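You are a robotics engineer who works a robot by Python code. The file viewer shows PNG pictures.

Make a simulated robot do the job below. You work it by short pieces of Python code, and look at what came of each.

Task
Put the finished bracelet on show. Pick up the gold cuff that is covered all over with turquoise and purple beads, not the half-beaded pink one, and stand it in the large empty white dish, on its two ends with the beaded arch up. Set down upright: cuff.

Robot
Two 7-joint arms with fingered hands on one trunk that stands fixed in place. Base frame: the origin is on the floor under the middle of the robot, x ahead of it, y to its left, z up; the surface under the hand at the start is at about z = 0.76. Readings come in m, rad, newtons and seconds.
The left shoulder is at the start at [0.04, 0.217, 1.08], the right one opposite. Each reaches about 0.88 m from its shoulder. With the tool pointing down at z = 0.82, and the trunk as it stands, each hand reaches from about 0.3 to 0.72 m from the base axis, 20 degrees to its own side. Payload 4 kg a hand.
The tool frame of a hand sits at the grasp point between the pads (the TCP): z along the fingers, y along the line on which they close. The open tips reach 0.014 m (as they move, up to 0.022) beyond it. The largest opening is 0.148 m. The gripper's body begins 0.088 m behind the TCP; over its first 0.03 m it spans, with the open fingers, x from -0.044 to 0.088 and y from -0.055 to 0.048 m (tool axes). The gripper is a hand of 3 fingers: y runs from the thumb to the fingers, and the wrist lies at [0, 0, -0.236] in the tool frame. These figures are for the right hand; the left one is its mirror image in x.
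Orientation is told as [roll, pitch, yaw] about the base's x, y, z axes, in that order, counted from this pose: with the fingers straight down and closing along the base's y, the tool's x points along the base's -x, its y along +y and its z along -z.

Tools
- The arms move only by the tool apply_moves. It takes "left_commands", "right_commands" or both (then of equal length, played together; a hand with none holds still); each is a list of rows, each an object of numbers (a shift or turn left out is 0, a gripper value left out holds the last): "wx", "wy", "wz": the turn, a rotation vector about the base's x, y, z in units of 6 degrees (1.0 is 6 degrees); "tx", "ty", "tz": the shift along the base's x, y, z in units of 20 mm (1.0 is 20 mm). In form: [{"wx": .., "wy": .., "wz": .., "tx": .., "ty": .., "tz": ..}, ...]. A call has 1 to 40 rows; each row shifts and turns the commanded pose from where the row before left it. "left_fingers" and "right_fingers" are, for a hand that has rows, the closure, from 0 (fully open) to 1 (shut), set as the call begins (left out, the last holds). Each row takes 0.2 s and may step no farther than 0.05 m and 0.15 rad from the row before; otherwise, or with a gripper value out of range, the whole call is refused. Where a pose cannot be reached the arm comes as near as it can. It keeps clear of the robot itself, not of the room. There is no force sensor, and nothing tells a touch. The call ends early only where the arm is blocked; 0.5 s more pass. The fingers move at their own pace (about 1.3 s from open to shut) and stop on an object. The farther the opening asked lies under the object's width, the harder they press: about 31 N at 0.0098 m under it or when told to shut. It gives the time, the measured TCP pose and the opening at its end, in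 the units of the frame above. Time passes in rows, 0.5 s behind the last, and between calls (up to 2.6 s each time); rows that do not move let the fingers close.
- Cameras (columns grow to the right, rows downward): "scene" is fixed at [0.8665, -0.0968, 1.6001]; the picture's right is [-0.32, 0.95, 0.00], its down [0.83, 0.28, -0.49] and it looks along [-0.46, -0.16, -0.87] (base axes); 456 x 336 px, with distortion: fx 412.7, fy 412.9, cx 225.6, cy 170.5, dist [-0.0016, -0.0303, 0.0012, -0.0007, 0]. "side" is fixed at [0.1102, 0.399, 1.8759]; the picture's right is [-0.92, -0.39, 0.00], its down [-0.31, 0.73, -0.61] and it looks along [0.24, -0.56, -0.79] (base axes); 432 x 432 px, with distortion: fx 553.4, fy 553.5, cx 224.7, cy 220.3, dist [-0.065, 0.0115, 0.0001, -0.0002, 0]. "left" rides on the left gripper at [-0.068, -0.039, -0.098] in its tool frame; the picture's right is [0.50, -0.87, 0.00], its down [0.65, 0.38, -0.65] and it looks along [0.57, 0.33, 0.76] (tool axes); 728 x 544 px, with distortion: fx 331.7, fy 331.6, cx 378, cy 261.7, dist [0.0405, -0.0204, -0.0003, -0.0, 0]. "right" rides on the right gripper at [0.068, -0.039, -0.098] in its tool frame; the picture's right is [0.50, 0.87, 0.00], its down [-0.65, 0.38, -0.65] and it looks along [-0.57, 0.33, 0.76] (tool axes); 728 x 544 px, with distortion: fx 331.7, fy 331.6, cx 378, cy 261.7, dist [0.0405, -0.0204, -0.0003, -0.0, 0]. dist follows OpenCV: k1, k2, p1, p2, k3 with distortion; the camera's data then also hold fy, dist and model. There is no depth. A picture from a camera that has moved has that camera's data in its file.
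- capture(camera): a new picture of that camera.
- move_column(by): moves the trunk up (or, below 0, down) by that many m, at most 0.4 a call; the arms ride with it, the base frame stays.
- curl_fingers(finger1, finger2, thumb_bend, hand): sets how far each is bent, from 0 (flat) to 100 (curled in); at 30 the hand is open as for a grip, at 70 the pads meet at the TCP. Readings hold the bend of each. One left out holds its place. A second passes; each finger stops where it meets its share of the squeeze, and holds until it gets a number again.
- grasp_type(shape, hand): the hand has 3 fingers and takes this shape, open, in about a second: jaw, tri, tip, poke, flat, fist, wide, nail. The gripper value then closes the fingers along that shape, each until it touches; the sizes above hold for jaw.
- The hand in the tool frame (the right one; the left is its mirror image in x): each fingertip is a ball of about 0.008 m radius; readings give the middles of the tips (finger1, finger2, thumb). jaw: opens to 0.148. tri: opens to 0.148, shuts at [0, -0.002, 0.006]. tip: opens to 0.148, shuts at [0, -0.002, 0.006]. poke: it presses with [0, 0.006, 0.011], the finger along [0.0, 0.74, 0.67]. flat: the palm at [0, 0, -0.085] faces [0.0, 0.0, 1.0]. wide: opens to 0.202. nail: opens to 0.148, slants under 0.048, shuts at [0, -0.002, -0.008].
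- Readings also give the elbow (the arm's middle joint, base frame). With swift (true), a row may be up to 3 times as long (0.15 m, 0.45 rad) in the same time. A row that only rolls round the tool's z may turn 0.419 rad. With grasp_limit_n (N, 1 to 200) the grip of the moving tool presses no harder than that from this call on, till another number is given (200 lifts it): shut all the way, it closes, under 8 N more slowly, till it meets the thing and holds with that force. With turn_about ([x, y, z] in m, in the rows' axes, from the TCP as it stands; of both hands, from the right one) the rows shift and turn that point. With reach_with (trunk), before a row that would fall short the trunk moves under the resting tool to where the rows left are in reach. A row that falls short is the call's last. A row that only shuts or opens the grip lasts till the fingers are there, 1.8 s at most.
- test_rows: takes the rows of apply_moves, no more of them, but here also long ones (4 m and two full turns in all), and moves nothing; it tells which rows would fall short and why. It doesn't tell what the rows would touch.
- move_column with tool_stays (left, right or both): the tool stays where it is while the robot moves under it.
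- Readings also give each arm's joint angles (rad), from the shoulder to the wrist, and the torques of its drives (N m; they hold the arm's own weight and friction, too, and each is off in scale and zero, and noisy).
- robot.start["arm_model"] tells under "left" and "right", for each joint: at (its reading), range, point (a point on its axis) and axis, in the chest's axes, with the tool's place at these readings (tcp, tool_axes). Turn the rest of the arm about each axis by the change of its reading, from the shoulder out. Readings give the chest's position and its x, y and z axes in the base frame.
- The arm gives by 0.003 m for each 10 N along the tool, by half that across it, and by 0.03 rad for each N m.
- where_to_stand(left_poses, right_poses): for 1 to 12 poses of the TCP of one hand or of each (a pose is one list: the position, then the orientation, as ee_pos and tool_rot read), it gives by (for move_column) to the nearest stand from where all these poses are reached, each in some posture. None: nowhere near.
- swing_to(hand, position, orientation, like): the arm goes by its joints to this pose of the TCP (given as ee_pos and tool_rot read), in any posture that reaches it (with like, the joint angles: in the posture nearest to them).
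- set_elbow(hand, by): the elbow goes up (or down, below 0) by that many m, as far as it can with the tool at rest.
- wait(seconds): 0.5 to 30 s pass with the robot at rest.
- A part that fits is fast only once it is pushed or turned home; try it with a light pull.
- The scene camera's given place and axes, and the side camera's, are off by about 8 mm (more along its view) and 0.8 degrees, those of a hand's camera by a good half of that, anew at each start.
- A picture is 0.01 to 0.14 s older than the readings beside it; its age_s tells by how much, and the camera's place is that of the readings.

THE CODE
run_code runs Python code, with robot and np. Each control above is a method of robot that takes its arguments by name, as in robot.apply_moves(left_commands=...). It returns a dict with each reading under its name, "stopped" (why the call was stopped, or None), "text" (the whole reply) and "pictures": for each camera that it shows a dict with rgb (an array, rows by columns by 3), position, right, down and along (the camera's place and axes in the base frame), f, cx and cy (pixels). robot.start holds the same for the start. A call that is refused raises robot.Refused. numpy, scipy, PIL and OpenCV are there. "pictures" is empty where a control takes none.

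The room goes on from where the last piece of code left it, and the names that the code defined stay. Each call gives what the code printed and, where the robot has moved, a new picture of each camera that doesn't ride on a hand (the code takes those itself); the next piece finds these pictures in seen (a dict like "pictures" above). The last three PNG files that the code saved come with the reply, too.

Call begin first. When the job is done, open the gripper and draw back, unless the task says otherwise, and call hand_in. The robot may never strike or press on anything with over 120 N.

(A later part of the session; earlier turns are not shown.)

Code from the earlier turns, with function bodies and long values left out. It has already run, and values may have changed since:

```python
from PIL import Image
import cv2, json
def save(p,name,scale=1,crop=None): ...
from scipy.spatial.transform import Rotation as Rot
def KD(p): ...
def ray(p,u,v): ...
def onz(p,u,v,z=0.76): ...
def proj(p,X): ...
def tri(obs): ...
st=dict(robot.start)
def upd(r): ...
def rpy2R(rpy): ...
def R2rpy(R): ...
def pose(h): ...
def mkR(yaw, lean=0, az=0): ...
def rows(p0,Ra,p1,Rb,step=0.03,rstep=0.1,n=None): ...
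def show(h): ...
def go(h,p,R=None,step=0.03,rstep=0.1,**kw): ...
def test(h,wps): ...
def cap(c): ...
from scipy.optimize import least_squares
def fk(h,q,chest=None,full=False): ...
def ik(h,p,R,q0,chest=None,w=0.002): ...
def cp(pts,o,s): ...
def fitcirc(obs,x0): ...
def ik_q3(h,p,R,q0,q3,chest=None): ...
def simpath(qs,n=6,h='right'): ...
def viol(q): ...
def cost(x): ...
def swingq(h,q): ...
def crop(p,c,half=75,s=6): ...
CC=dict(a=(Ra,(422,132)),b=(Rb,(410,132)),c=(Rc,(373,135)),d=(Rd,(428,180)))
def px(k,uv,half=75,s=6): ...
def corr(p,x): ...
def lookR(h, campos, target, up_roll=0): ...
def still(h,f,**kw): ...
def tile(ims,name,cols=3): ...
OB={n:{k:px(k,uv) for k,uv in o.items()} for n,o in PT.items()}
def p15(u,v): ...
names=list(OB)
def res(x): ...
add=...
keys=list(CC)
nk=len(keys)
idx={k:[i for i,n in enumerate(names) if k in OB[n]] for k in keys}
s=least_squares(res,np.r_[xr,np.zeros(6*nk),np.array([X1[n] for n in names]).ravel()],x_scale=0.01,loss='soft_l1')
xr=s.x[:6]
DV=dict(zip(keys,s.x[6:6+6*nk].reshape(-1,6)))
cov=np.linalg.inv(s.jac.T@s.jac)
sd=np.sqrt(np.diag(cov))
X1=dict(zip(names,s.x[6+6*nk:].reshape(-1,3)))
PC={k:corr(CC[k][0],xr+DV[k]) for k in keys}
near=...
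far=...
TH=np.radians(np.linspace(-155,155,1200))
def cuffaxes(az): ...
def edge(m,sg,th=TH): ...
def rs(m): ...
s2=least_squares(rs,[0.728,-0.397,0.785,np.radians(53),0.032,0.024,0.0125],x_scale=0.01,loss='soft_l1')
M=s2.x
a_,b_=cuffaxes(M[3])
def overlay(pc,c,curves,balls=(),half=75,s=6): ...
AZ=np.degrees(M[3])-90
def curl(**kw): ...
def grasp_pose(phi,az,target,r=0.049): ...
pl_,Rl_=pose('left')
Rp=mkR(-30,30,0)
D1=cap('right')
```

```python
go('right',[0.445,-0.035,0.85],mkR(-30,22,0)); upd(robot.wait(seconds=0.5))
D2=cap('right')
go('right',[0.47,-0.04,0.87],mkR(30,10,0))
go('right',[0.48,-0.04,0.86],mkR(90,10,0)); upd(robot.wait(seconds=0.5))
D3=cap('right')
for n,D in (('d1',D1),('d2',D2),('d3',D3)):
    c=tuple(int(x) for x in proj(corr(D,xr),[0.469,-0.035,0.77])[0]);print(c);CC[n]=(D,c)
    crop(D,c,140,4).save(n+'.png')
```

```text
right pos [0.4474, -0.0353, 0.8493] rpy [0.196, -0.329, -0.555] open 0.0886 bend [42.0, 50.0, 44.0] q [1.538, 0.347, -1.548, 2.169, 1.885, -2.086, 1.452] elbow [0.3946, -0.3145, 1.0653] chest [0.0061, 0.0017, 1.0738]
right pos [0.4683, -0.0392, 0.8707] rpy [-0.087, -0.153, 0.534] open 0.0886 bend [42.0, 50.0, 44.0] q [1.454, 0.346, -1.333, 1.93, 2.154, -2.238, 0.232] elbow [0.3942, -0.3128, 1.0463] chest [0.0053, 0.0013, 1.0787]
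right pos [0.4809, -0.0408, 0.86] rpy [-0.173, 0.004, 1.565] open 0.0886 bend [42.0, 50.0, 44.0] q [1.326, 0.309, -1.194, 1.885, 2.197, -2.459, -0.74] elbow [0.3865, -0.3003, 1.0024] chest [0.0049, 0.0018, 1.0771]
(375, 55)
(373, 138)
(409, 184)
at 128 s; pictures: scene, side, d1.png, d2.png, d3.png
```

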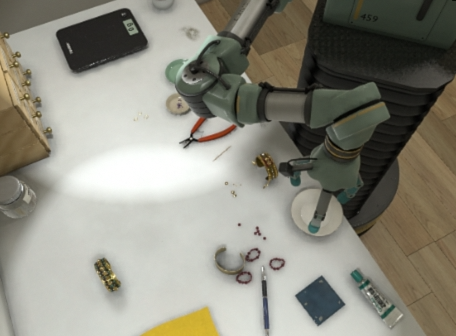

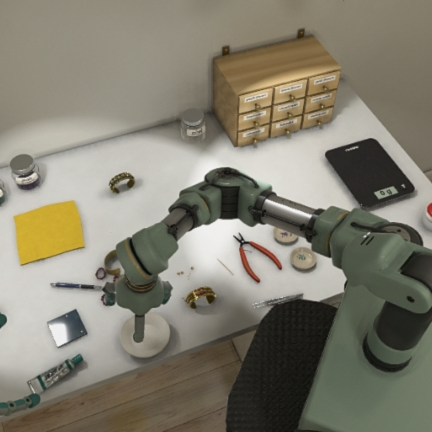

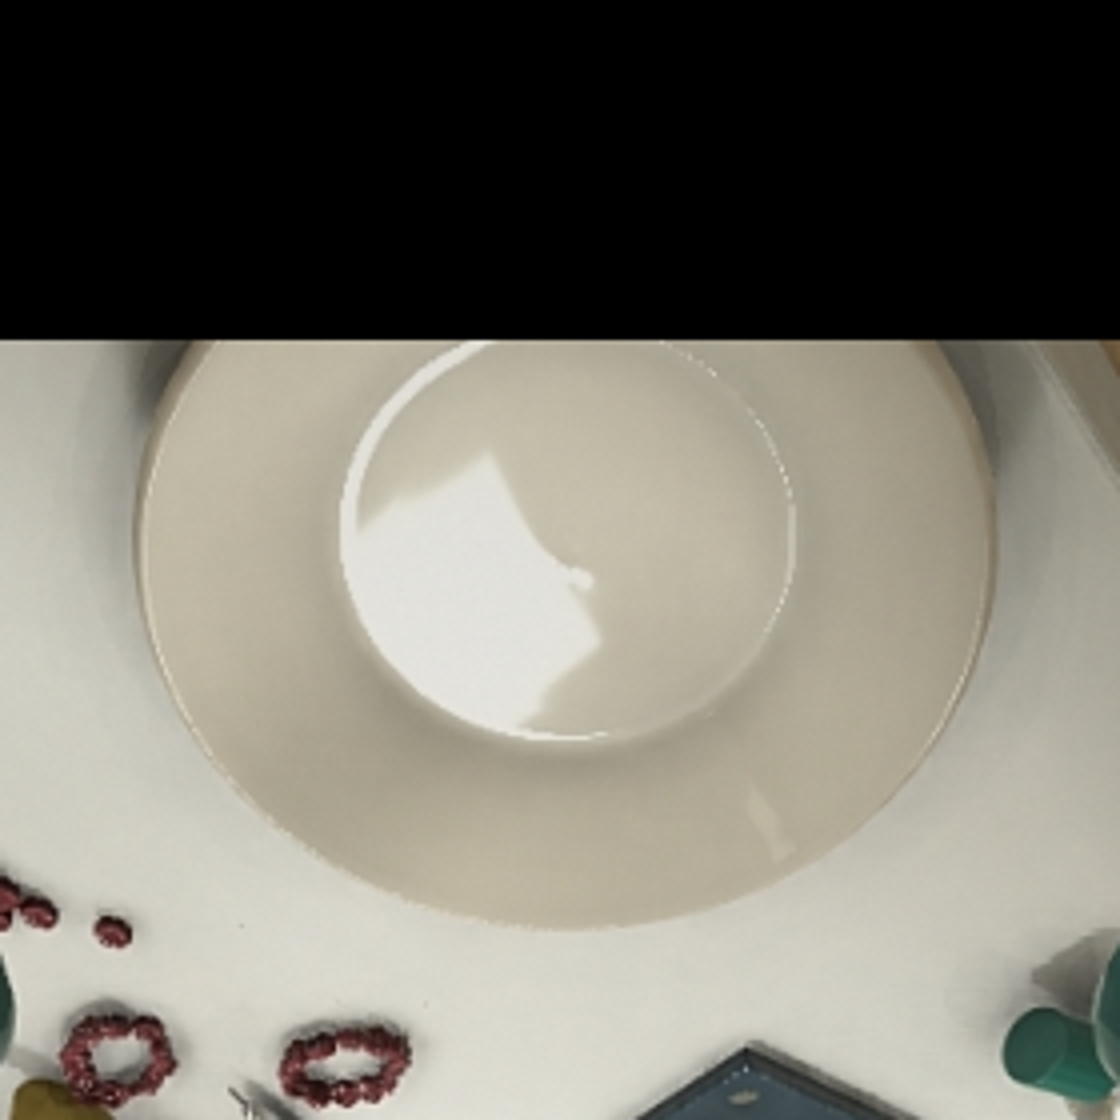

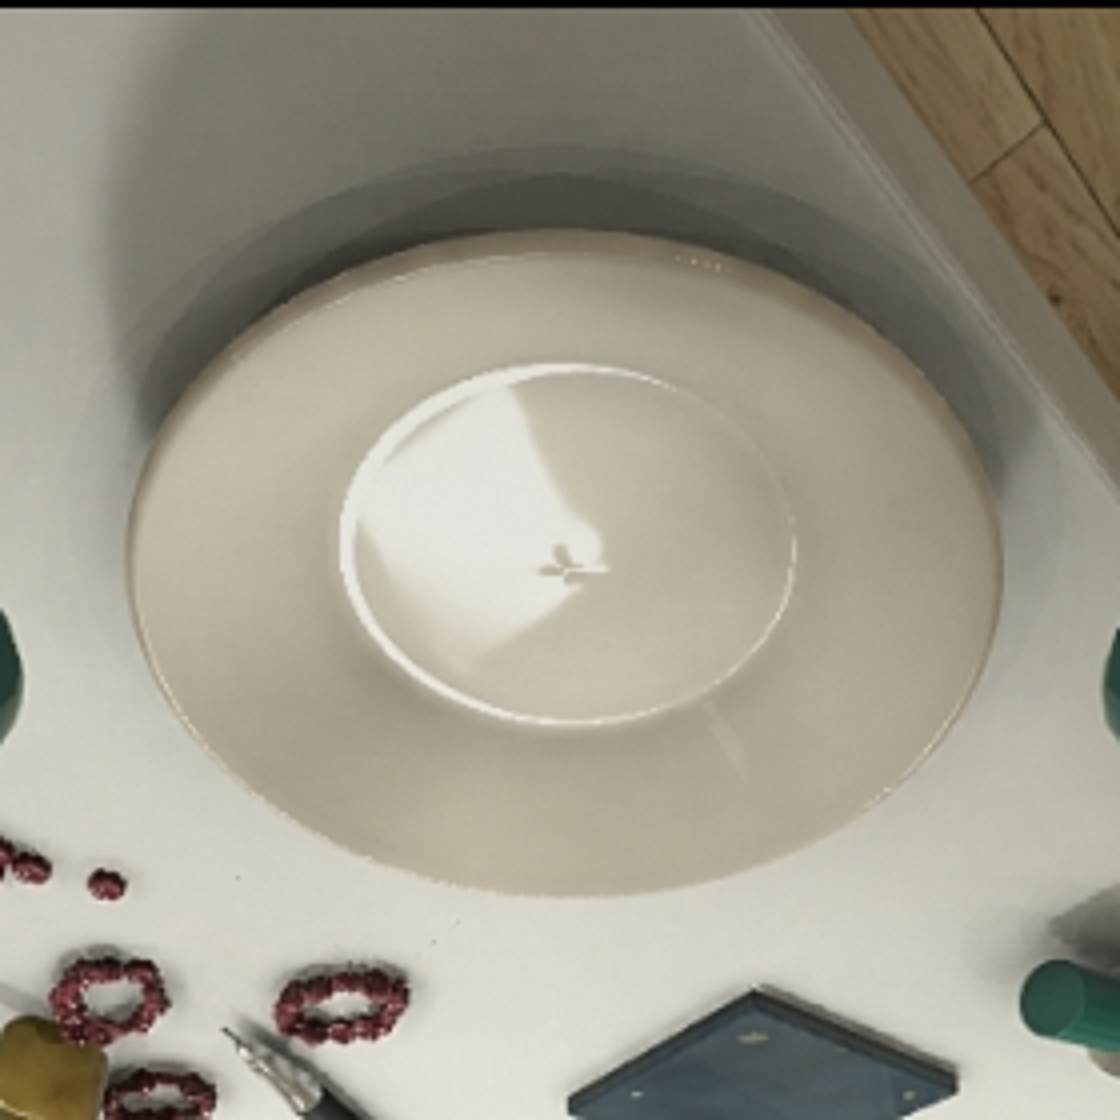

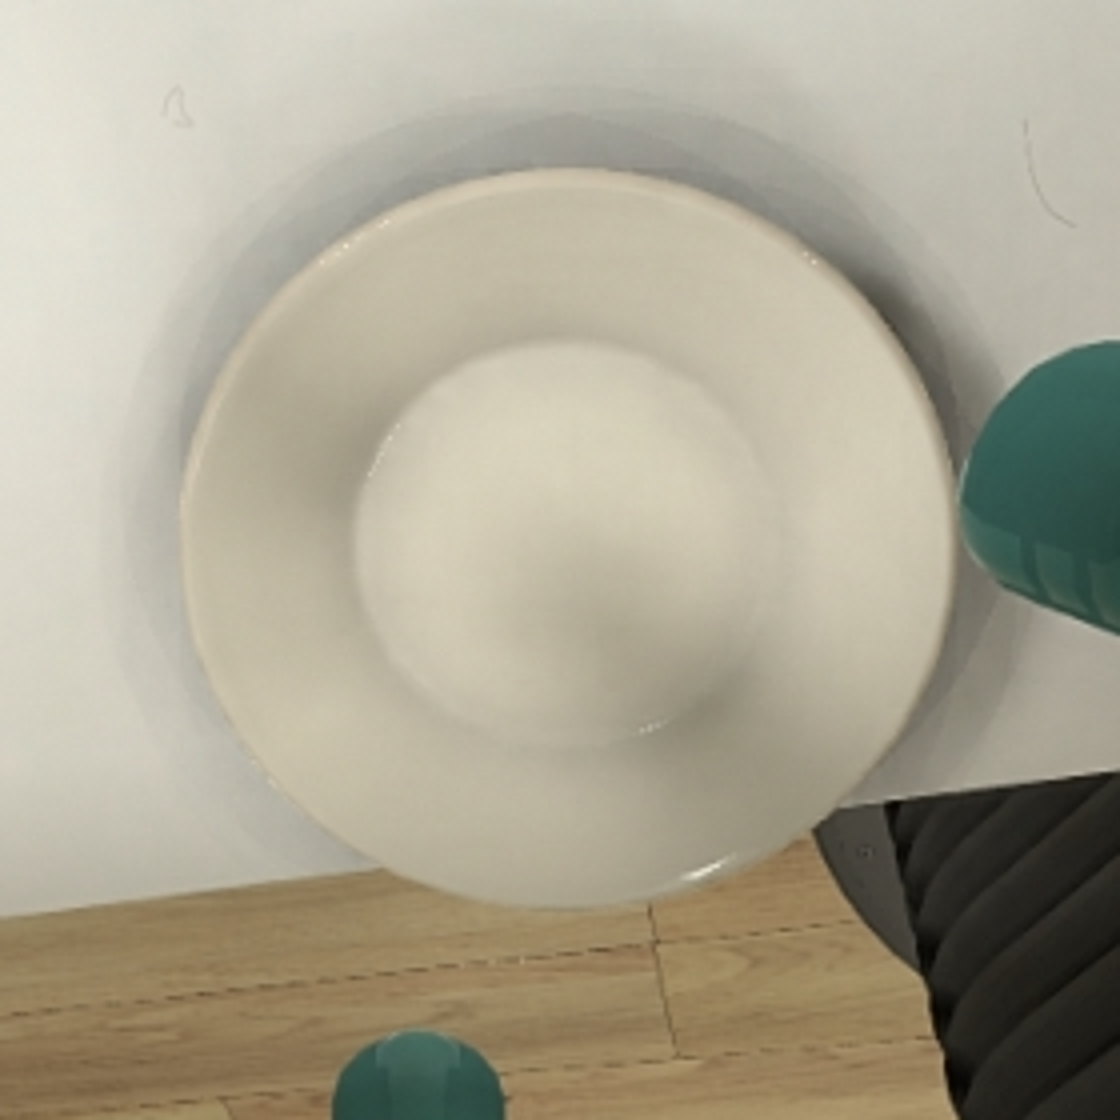

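```python
def pp(k,pts): return (corr(CC[k][0],xr),[px(k,uv,140,4) for uv in pts])
bot=[pp('d1',[(340,540),(796,530),(570,741),(400,390),(740,400),(410,690),(755,660)]),pp('d2',[(340,540),(797,545),(570,363),(570,726),(400,425),(410,675),(750,675)]),pp('d3',[(355,540),(570,340),(570,748),(400,425),(700,385),(655,728),(400,675)])]
rim=[pp('d1',[(134,550),(997,540),(570,931),(240,810),(890,805)]),pp('d2',[(126,570),(1003,570),(570,897),(260,805),(880,805),(570,230),(270,315),(850,305)]),pp('d3',[(181,530),(957,530),(570,167),(570,908),(300,270),(830,265),(270,785),(880,765)])]
DB=fitcirc(bot,[0.47,-0.035,0.77,0.03]);DR=fitcirc(rim,[0.47,-0.035,0.78,0.055]);print('floor',DB,'rim',DR)
print('speck',tri([(bot[0][0],*px('d1',(241,925),140,4)),(bot[1][0],*px('d2',(238,878),140,4))]))
print('bead',tri([(bot[0][0],*px('d1',(113,931),140,4)),(bot[1][0],*px('d2',(106,885),140,4))]))
go('right',[0.49,-0.08,0.91],mkR(20,15,0))
go('right',[0.56,-0.2,0.92],mkR(-48,30,-18))
PG,RG=grasp_pose(31,AZ,M[:3]+[0,0,0.003])
go('right',PG+[-0.03,0.02,0.08],RG)
```

```text
floor (array([ 0.4696, -0.0343,  0.7707,  0.0307]), np.float64(0.0021150998072563786)) rim (array([ 0.4698, -0.0349,  0.7861,  0.0543]), np.float64(0.001219621470627076))
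speck (array([ 0.5482, -0.0974,  0.7652]), [5.2499180319083666e-05, 5.2499180319100255e-05])
bead (array([ 0.5461, -0.1208,  0.7685]), [6.649797739324179e-06, 6.6497977393967585e-06])
right pos [0.4894, -0.0791, 0.9117] rpy [-0.092, -0.25, 0.365] open 0.0886 bend [42.0, 50.0, 44.0] q [1.581, 0.459, -1.367, 1.974, 2.14, -2.157, 0.304] elbow [0.3802, -0.3491, 1.0874] chest [0.0054, 0.0017, 1.0751]
right pos [0.5596, -0.2014, 0.9194] rpy [0.281, -0.449, -0.906] open 0.0886 bend [42.0, 50.0, 44.0] q [1.607, 0.682, -1.473, 1.983, 1.817, -2.075, 1.22] elbow [0.3402, -0.4264, 1.0954] chest [0.0053, 0.0006, 1.0821]
right pos [0.7149, -0.3872, 0.8858] rpy [0.293, -0.461, -1.231] open 0.0886 bend [42.0, 50.0, 44.0] q [1.473, 0.632, -1.302, 1.107, 1.471, -1.758, 0.576] elbow [0.3503, -0.4103, 1.0564] chest [0.0064, 0.0003, 1.0757]
at 137 s; pictures: scene, side
```

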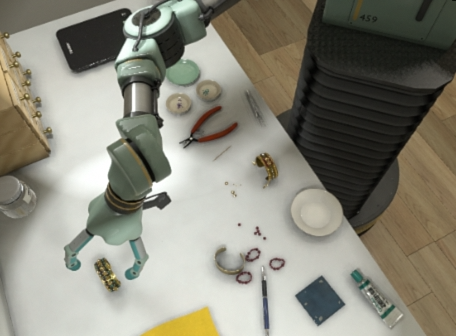

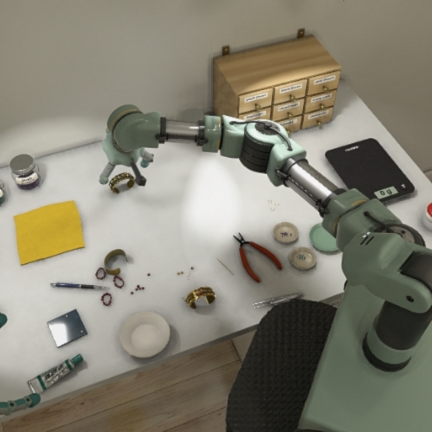

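```python
def tipsW():
    p,R=pose('right');return np.array([p+R@np.array(t) for t in st['right_fingertips']])
def incuff(X,m=None):
    m=M if m is None else m; a,b=cuffaxes(m[3]); d=np.atleast_2d(X)-m[:3]; return np.round(np.c_[d@a,d@b,d[:,2]]*1000,1)
def look(name='r.png',m=None):
    m=M if m is None else m
    p=corr(cap('right'),xr)
    overlay(p,(372,230),[(edge(m,-1),(255,0,0)),(edge(m,1),(0,0,255))],[(t,0.008,(255,255,0)) for t in tipsW()],half=200,s=3).save(name)
    print('tips in cuff frame (mm)',incuff(tipsW(),m).tolist(),'bend',st['right_bend']);return p
PG,RG=grasp_pose(31,AZ,M[:3]+[0,0,0.0045])
go('right',PG+[0,0,0.05],RG,step=0.015,grasp_limit_n=14)
go('right',PG+[0,0,0.025],RG,step=0.008)
g1=look()
```

```text
right pos [0.7436, -0.4047, 0.8587] rpy [0.289, -0.466, -1.219] open 0.0886 bend [42.0, 50.0, 44.0] q [1.449, 0.545, -1.286, 0.846, 1.382, -1.587, 0.36] elbow [0.3671, -0.3804, 1.0462] chest [0.0066, 0.0004, 1.0757]
right pos [0.743, -0.4096, 0.8341] rpy [0.297, -0.457, -1.232] open 0.0886 bend [42.0, 50.0, 44.0] q [1.408, 0.545, -1.285, 0.831, 1.349, -1.525, 0.351] elbow [0.3636, -0.3772, 1.034] chest [0.0066, 0.0003, 1.0757]
tips in cuff frame (mm) [[49.0, -3.8, 28.2], [-2.2, 61.6, 66.6], [-54.1, -4.8, 27.5]] bend [42.0, 50.0, 44.0]
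at 140 s; pictures: scene, side, r.png
```

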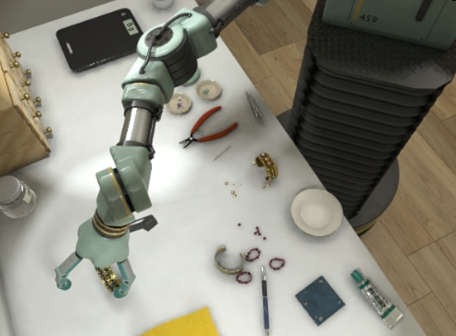

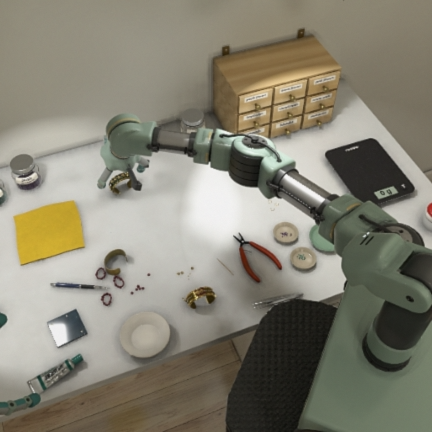

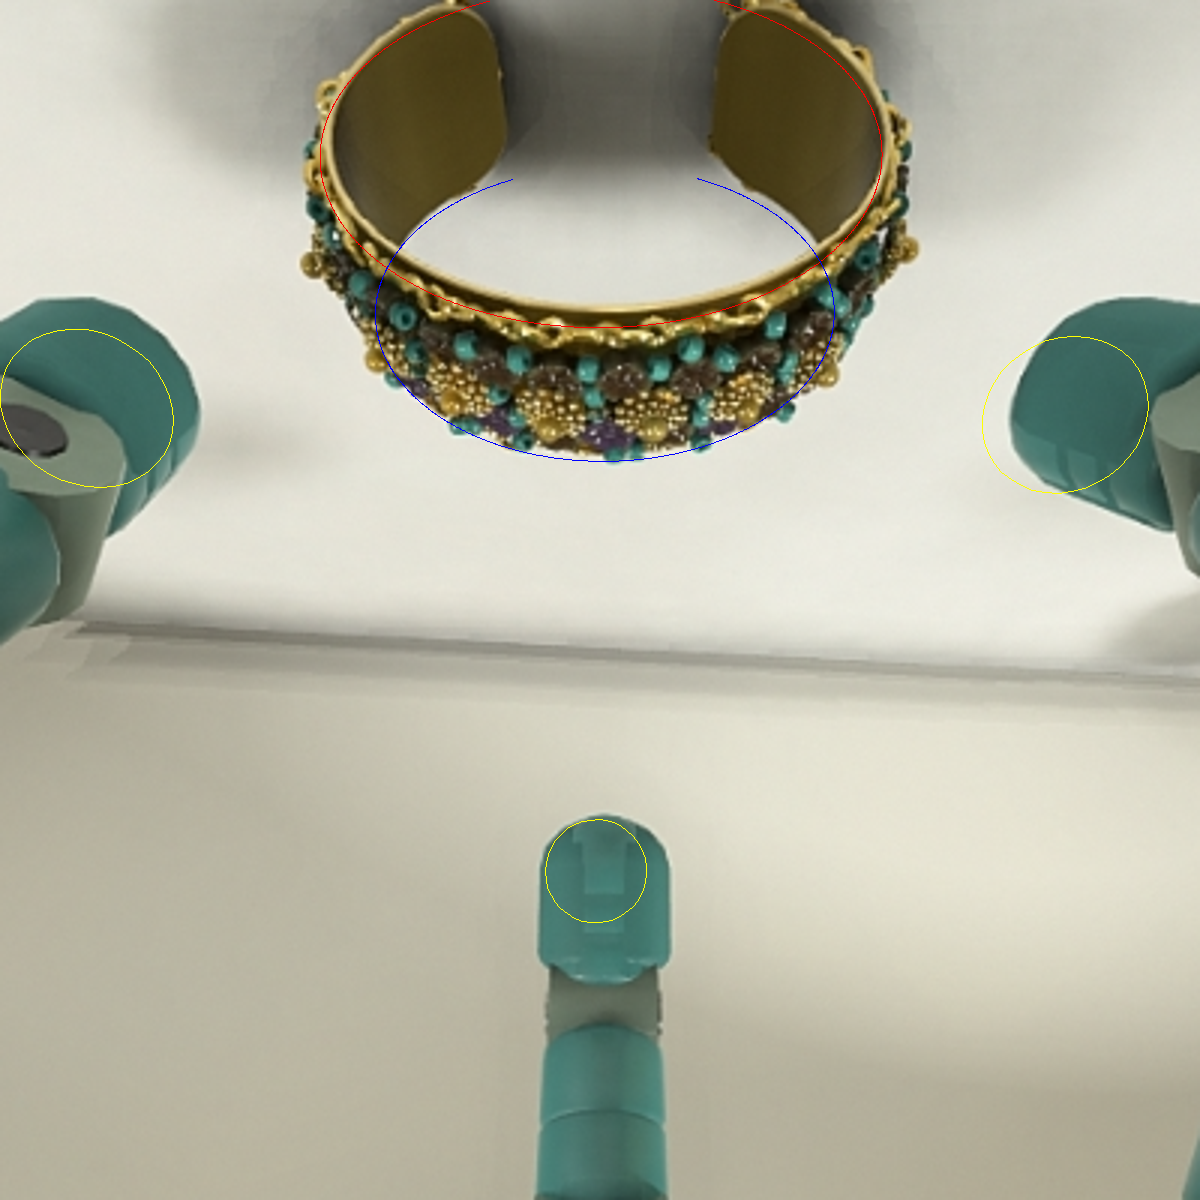

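```python
def rel(h,d,n=None,step=0.006,w=(0,0,0),**kw):
    d=np.array(d,float);w=np.array(w,float)
    n=n or max(1,int(np.ceil(max(np.linalg.norm(d)/step,np.linalg.norm(w)/3))))
    t=d/n/0.02;ww=w/n/6
    r=upd(robot.apply_moves(**{h+'_commands':[dict(tx=float(t[0]),ty=float(t[1]),tz=float(t[2]),wx=float(ww[0]),wy=float(ww[1]),wz=float(ww[2]))]*n},**kw));show(h);return r
rel('right',[0,0,-0.025])
upd(robot.wait(seconds=0.5));show('right')
g2=look()
```

```text
right pos [0.744, -0.4077, 0.8084] rpy [0.297, -0.457, -1.232] open 0.0886 bend [42.0, 50.0, 44.0] q [1.37, 0.534, -1.286, 0.808, 1.316, -1.468, 0.337] elbow [0.3651, -0.3763, 1.019] chest [0.0066, 0.0004, 1.0757]
right pos [0.7435, -0.4079, 0.8081] rpy [0.297, -0.457, -1.232] open 0.0886 bend [42.0, 50.0, 44.0] q [1.368, 0.536, -1.288, 0.812, 1.316, -1.47, 0.339] elbow [0.3651, -0.3763, 1.019] chest [0.0066, 0.0004, 1.0757]
tips in cuff frame (mm) [[50.7, -4.4, 2.2], [-0.5, 60.9, 40.6], [-52.5, -5.4, 1.5]] bend [42.0, 50.0, 44.0]
at 142 s; pictures: scene, side, r.png
```

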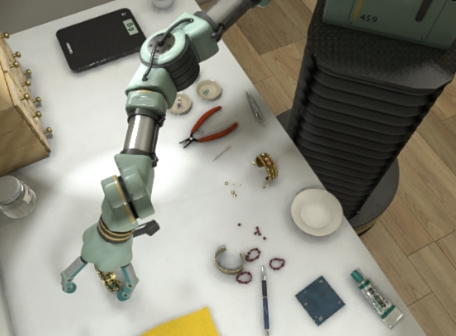

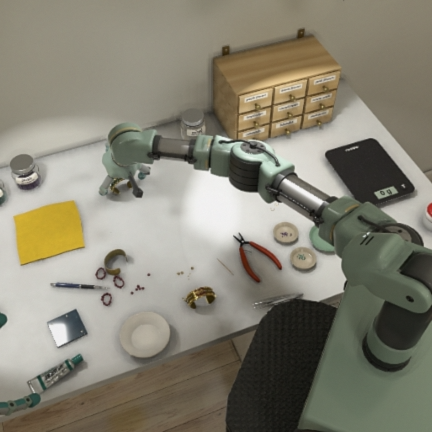

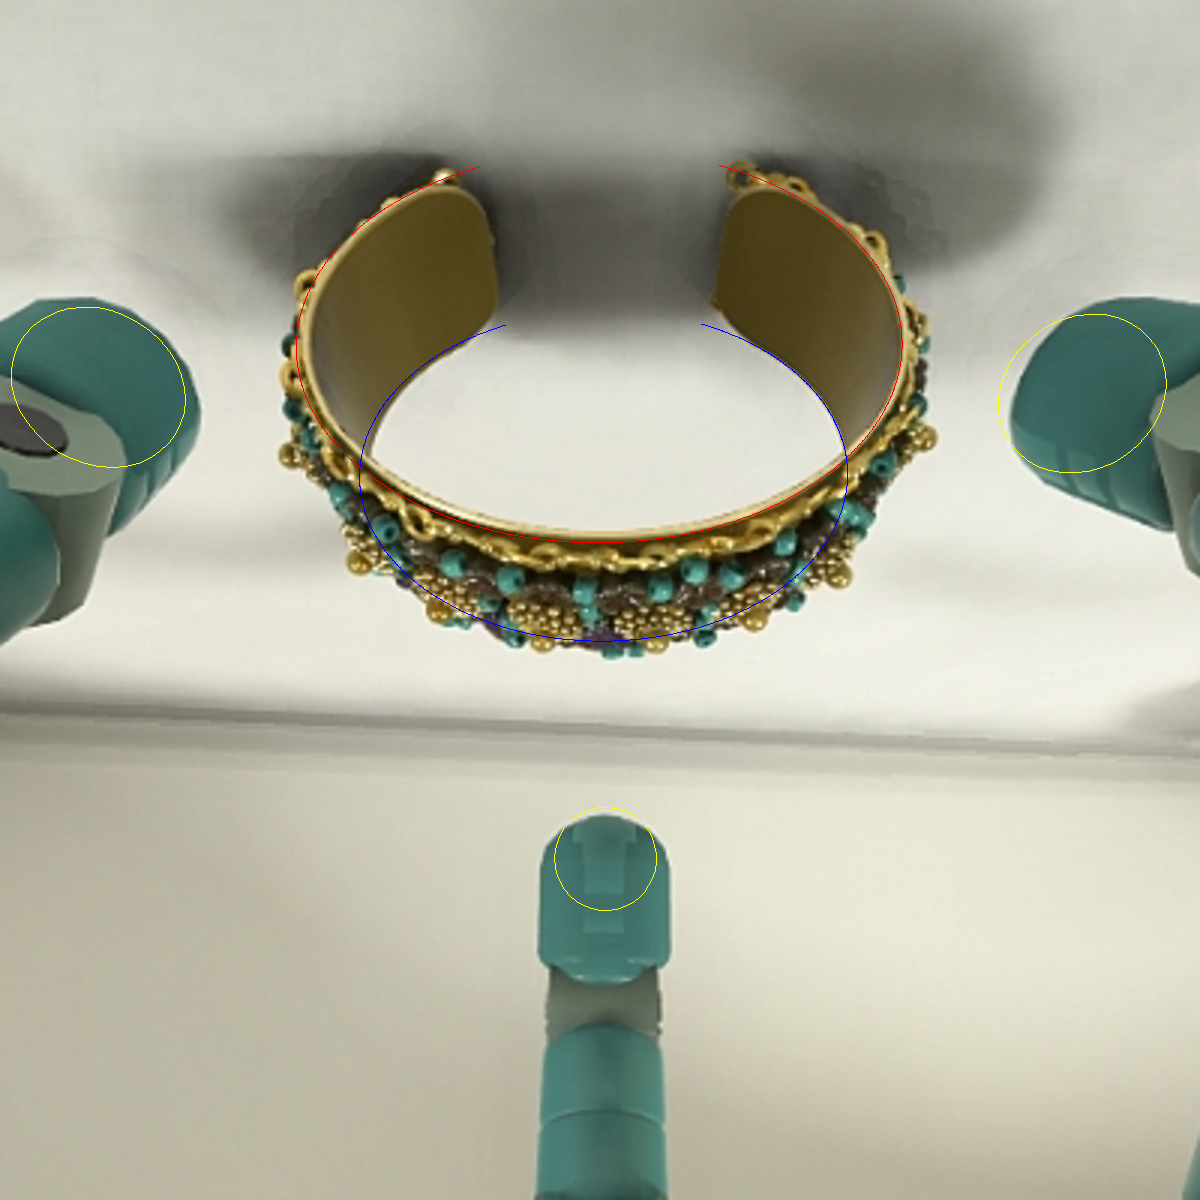

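```python
curl(finger1=46,thumb_bend=46)
g3=look()
```

```text
bend [46.0, 50.0, 46.0] tips [[0.045, 0.0271, 0.0059], [-0.0396, 0.0232, 0.006], [-0.0004, -0.0539, 0.0064]] open 0.0767
tips in cuff frame (mm) [[45.6, -0.3, 4.5], [-0.4, 60.9, 40.8], [-47.2, -1.2, 2.9]] bend [46.0, 50.0, 46.0]
at 143 s; pictures: scene, side, r.png
```

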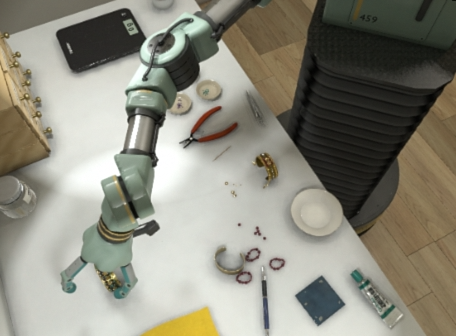

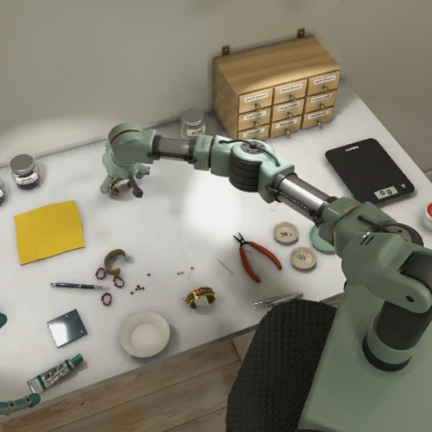

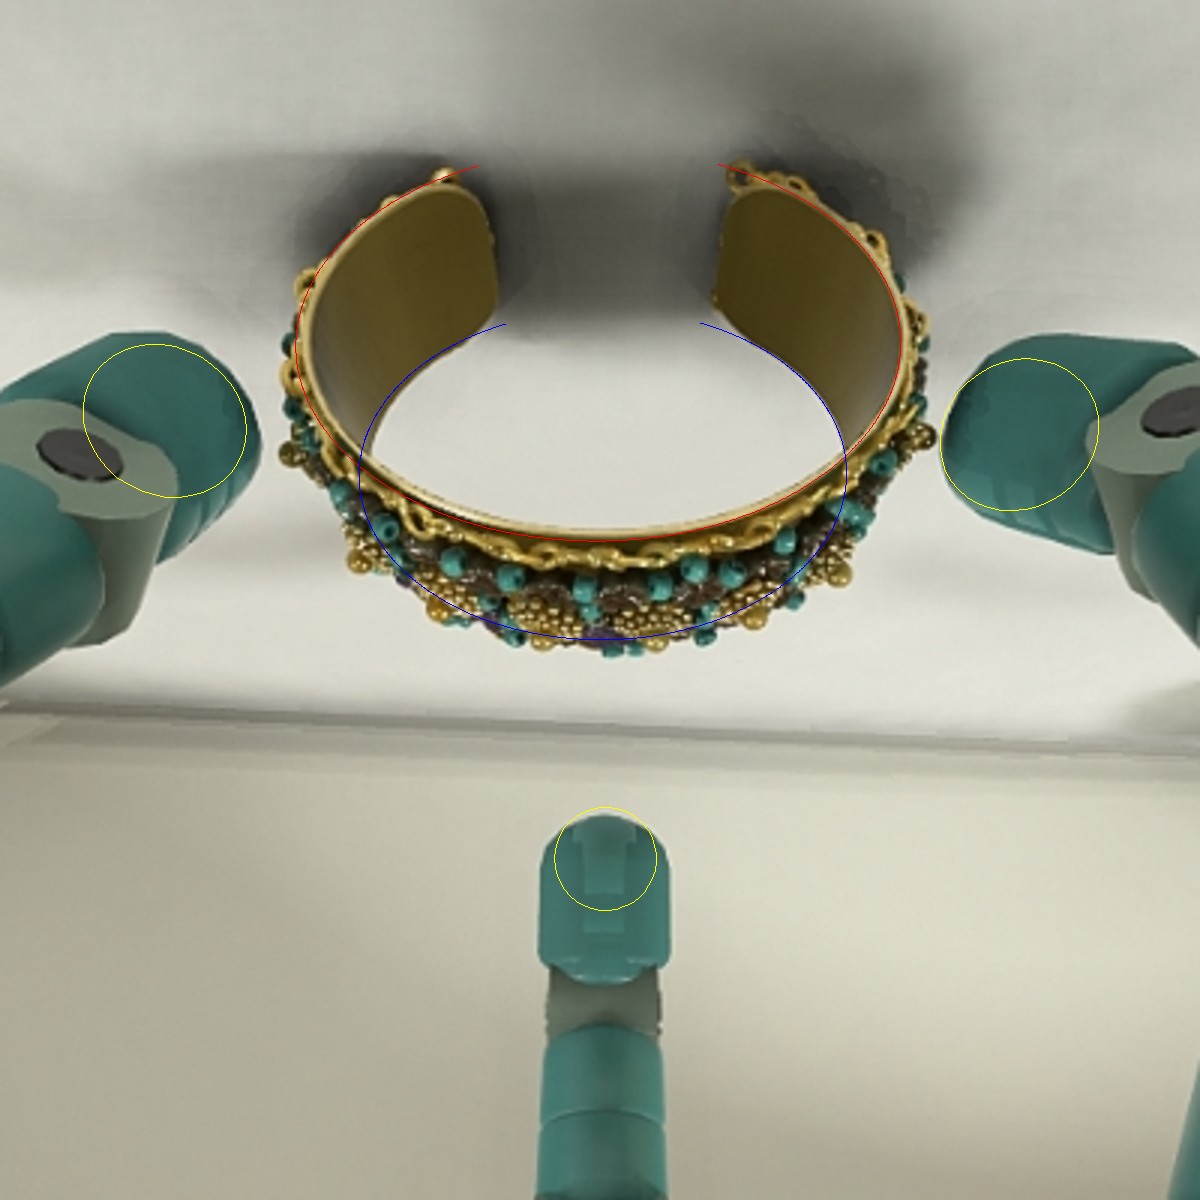

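```python
curl(finger1=53,thumb_bend=53)
upd(robot.wait(seconds=0.6))
g4=look()
```

```text
bend [47.0, 50.0, 54.0] tips [[0.0417, 0.0277, 0.0059], [-0.0396, 0.0232, 0.006], [-0.0005, -0.0366, 0.006]] open 0.0623
tips in cuff frame (mm) [[43.6, 2.5, 7.2], [-1.2, 61.0, 41.8], [-33.2, 6.2, 8.8]] bend [47.0, 50.0, 54.0]
at 145 s; pictures: scene, side, r.png
```

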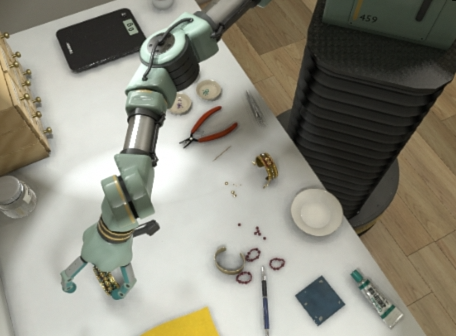

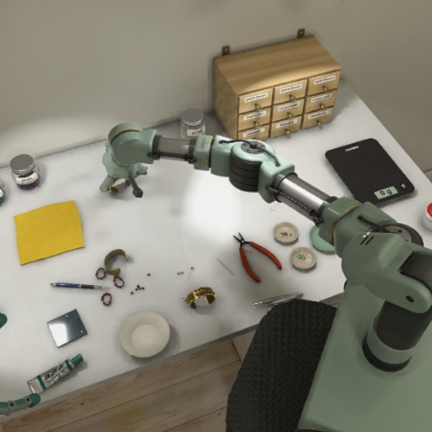

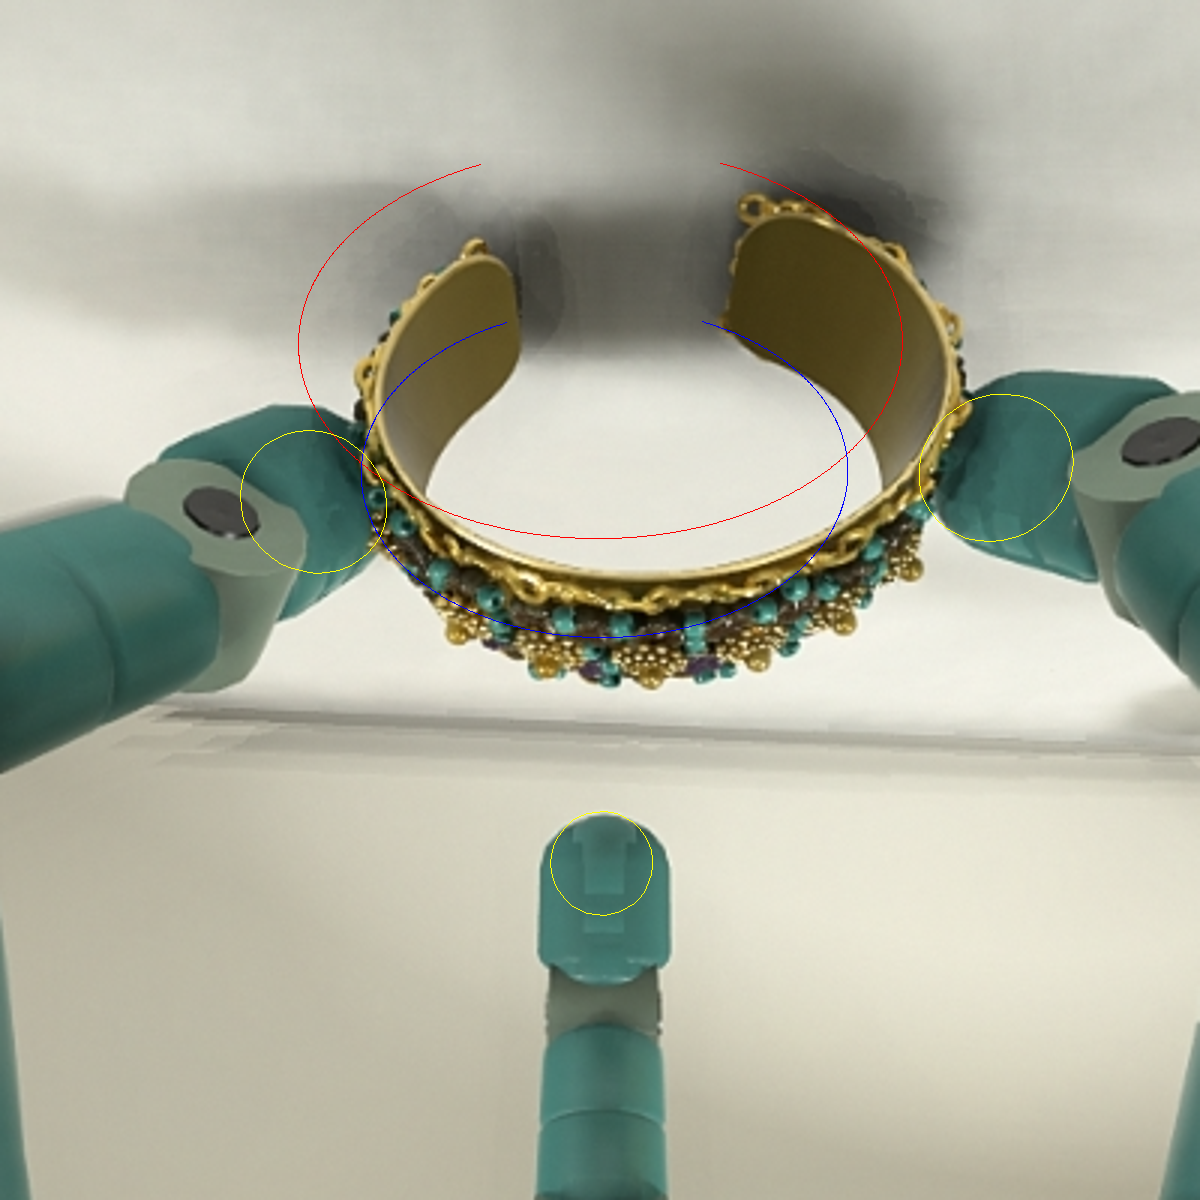

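```python
Acf=np.c_[a_,-b_,[0,0,1.]]   # right-handed cuff frame: long, near, up
LOC={n:Acf.T@(X1[n]-M[:3]) for n in names if n[0]!='Y'}
def lk(uv,c=(372,230),half=200,s=3): return ((uv[0]+.5)/s-.5+c[0]-half,(uv[1]+.5)/s-.5+c[1]-half)
def pnp(pc,pts,init=None,conv=lk):
    L=np.array([LOC[n] for n in pts]);U=np.array([conv(v) for v in pts.values()])
    c0,A0=(M[:3],Acf) if init is None else init
    f=lambda x:(proj(pc,c0+x[:3]+L@(Rot.from_rotvec(x[3:]).as_matrix()@A0).T)-U).ravel()
    s=least_squares(f,np.zeros(6),x_scale=0.01,loss='soft_l1')
    c=c0+s.x[:3];A=Rot.from_rotvec(s.x[3:]).as_matrix()@A0
    print('centre',c,'up',A[:,2],'tilt %.1f'%np.degrees(np.arccos(A[2,2])),'az %.1f'%np.degrees(np.arctan2(A[1,0],A[0,0])),'roll %.1f pitch %.1f'%(np.degrees(np.arcsin(A[2,0])),np.degrees(np.arcsin(A[2,1]))),'rms %.2f'%np.sqrt(np.mean(s.fun**2)))
    return c,A
P3=dict(F1=(290,455),F2=(358,563),F3=(436,613),F4=(541,643),F5=(656,643),F6=(755,620),F7=(840,577),F8=(925,437),T2=(386,528),T3=(454,563),T4=(511,578),T5=(585,588),E1=(445,176),E2=(738,174),E3=(715,302))
P4=dict(F2=(457,632),F3=(546,665),F4=(652,678),F5=(757,660),F6=(845,622),F7=(911,570),T1=(438,574),T2=(489,598),T3=(563,620),T4=(621,627),T5=(693,625),E1=(474,247),E2=(752,207),E3=(722,320))
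c3,A3=pnp(g3,P3);c4,A4=pnp(g4,P4)
for c,A in ((c3,A3),(c4,A4)):
    print([ (c+A@np.array(v))[2].round(4) for v in ([-0.016,0.01,-0.022],[-0.016,-0.01,-0.022],[0.016,0.01,-0.022],[0.016,-0.01,-0.022])])
print('tips in cuff',np.round((tipsW()-c4)@A4*1000,1))
```

```text
centre [ 0.7287 -0.3952  0.7867] up [-0.0056  0.0126  0.9999] tilt 0.8 az 53.0 roll -0.4 pitch -0.7 rms 1.51
centre [ 0.7357 -0.3931  0.789 ] up [0.1051 0.1567 0.982 ] tilt 10.9 az 52.6 roll -10.9 pitch -0.7 rms 1.14
[np.float64(0.7647), np.float64(0.7649), np.float64(0.7645), np.float64(0.7647)]
[np.float64(0.7703), np.float64(0.7705), np.float64(0.7642), np.float64(0.7645)]
tips in cuff [[ 35.5   1.4  11. ]
 [-14.1 -58.1  36.1]
 [-40.2  -3.4  -1.9]]
at 145 s; pictures: none, as the robot has not moved
```

```python
curl(thumb_bend=51.5)
g5=look('a.png')
curl(thumb_bend=48)
g6=look('b.png')
```

```text
bend [46.0, 50.0, 53.0] tips [[0.0434, 0.0307, 0.0057], [-0.0396, 0.0232, 0.006], [-0.0004, -0.0387, 0.0053]] open 0.0663
tips in cuff frame (mm) [[47.0, 2.5, 7.4], [-1.3, 61.0, 41.8], [-35.0, 4.9, 8.8]] bend [46.0, 50.0, 53.0]
bend [46.0, 50.0, 48.0] tips [[0.0434, 0.0307, 0.0057], [-0.0396, 0.0232, 0.006], [-0.0002, -0.049, 0.0058]] open 0.075
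tips in cuff frame (mm) [[47.1, 2.5, 7.4], [-1.2, 61.0, 41.8], [-43.7, 0.5, 5.6]] bend [46.0, 50.0, 48.0]
at 147 s; pictures: scene, side, a.png, b.png
```

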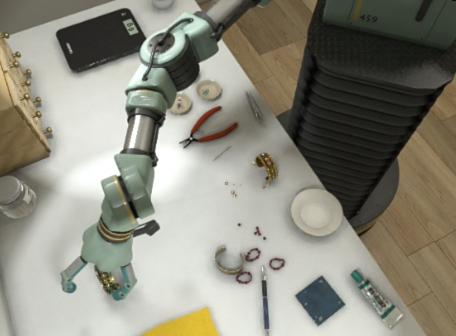

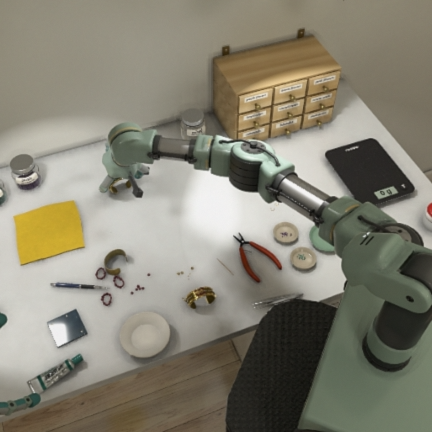

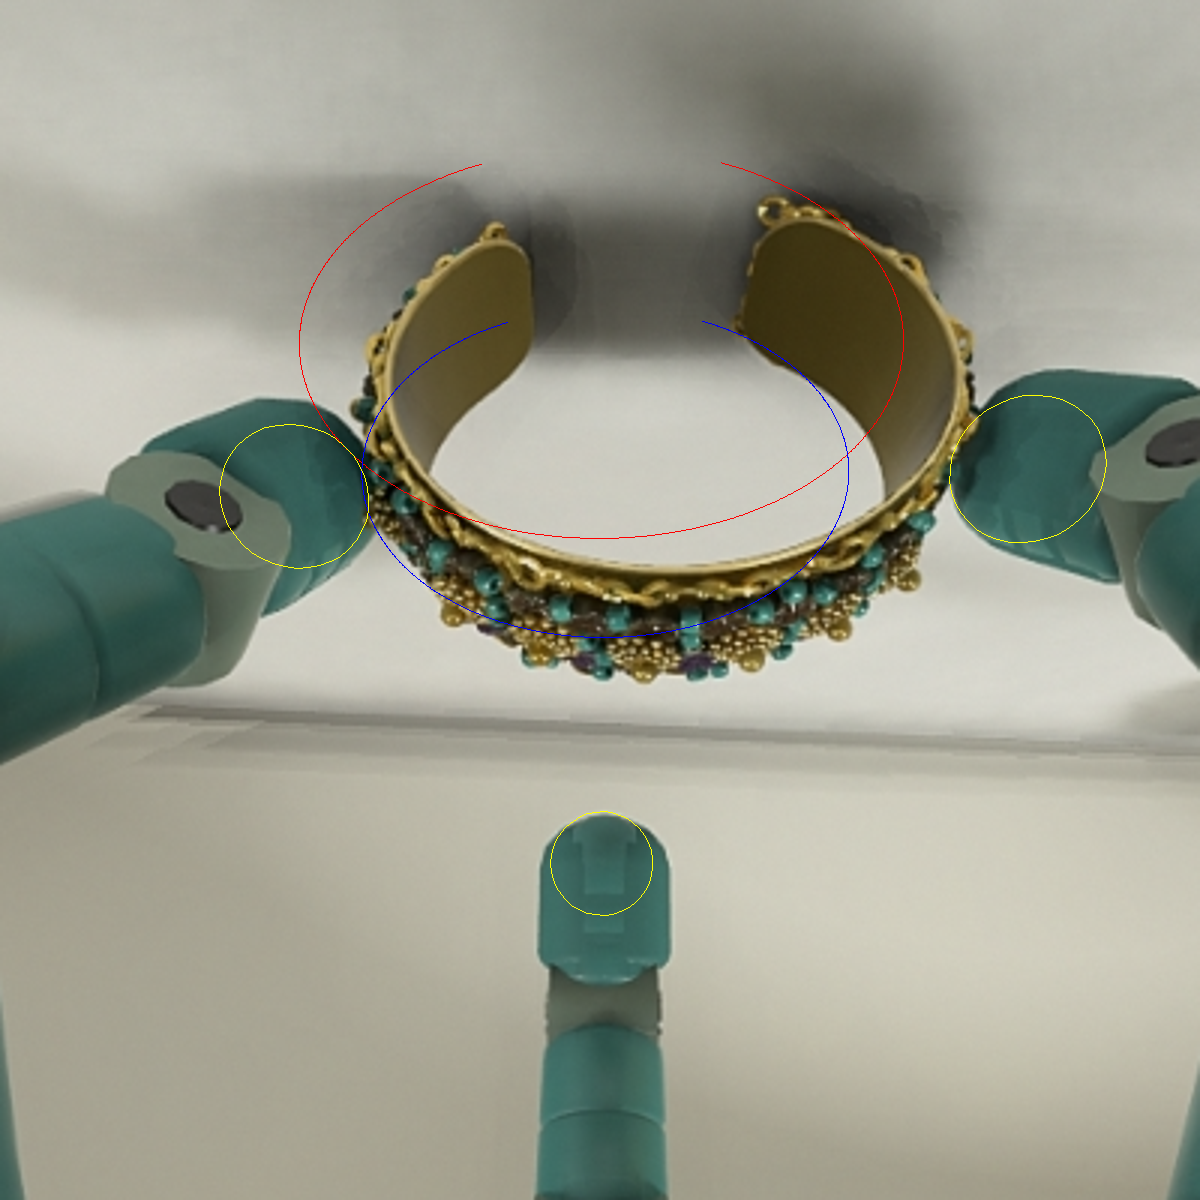

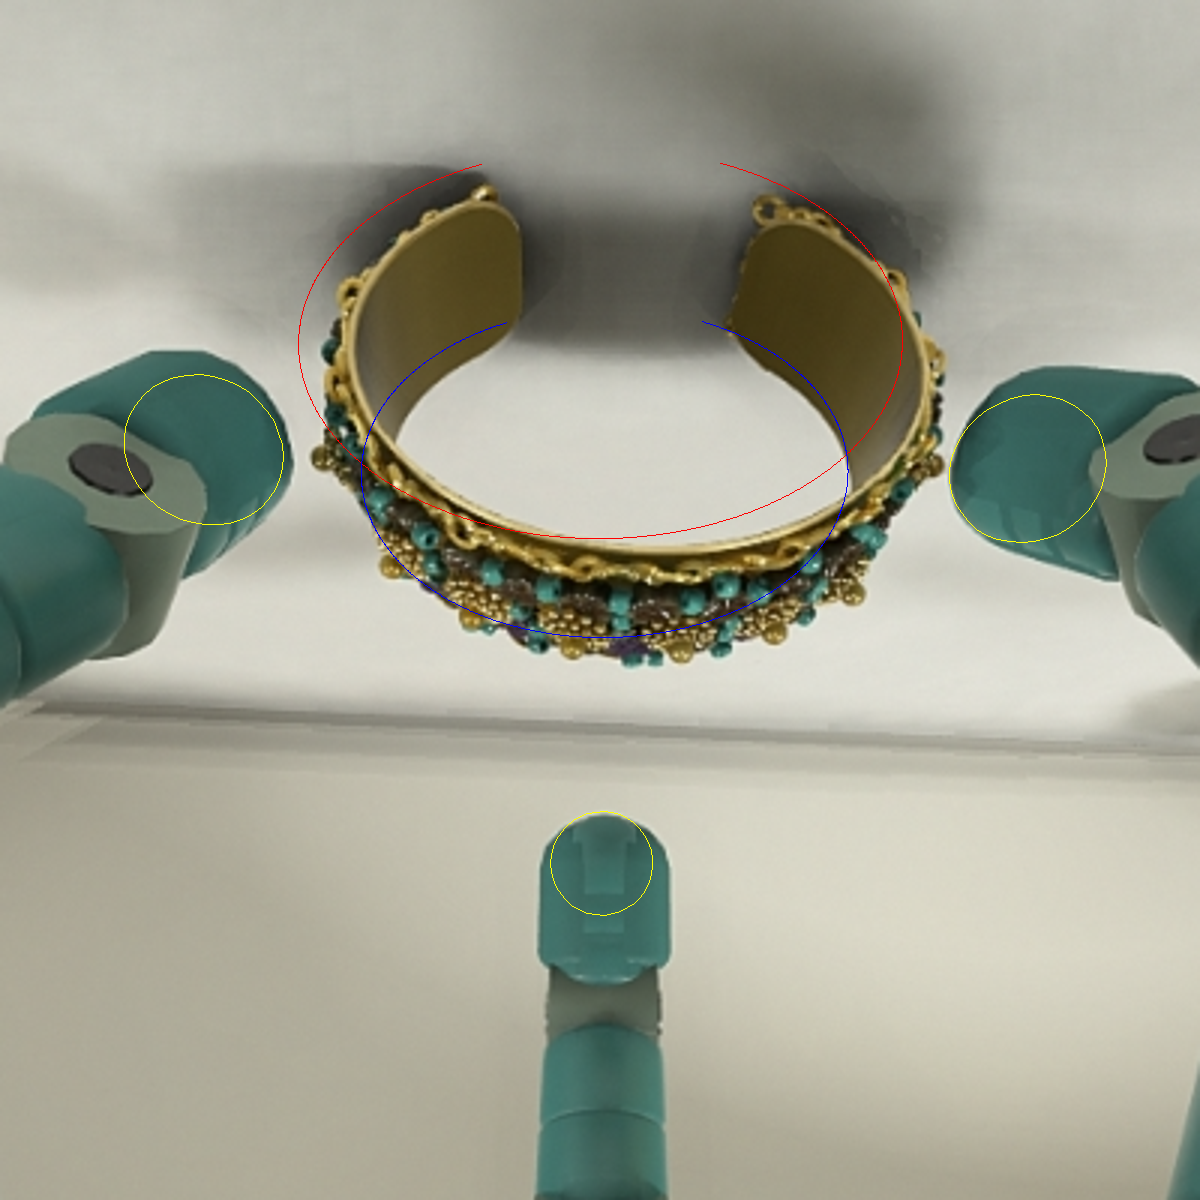

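```python
P6=dict(F1=(321,459),F2=(390,567),F3=(470,619),F4=(572,649),F5=(681,652),F6=(774,634),F7=(853,596),F8=(932,466),T2=(428,537),T3=(492,573),T4=(548,588),T5=(621,601),E1=(485,193),E2=(767,209),E3=(728,322))
c6,A6=pnp(g6,P6)
M0=M.copy();M=M.copy();M[:2]=c6[:2];M[3]=np.arctan2(A6[1,0],A6[0,0])
curl(finger1=44,thumb_bend=44)
g7=look()
```

```text
centre [ 0.7334 -0.3952  0.7867] up [-0.0027  0.0082  1.    ] tilt 0.5 az 48.6 roll -0.2 pitch -0.4 rms 1.35
bend [44.0, 50.0, 45.0] tips [[0.0471, 0.0278, 0.0059], [-0.0396, 0.0232, 0.006], [-0.0005, -0.056, 0.0055]] open 0.0814
tips in cuff frame (mm) [[42.3, -8.0, 4.8], [0.2, 58.4, 41.8], [-53.7, -0.6, 4.1]] bend [44.0, 50.0, 45.0]
at 148 s; pictures: scene, side, r.png
```

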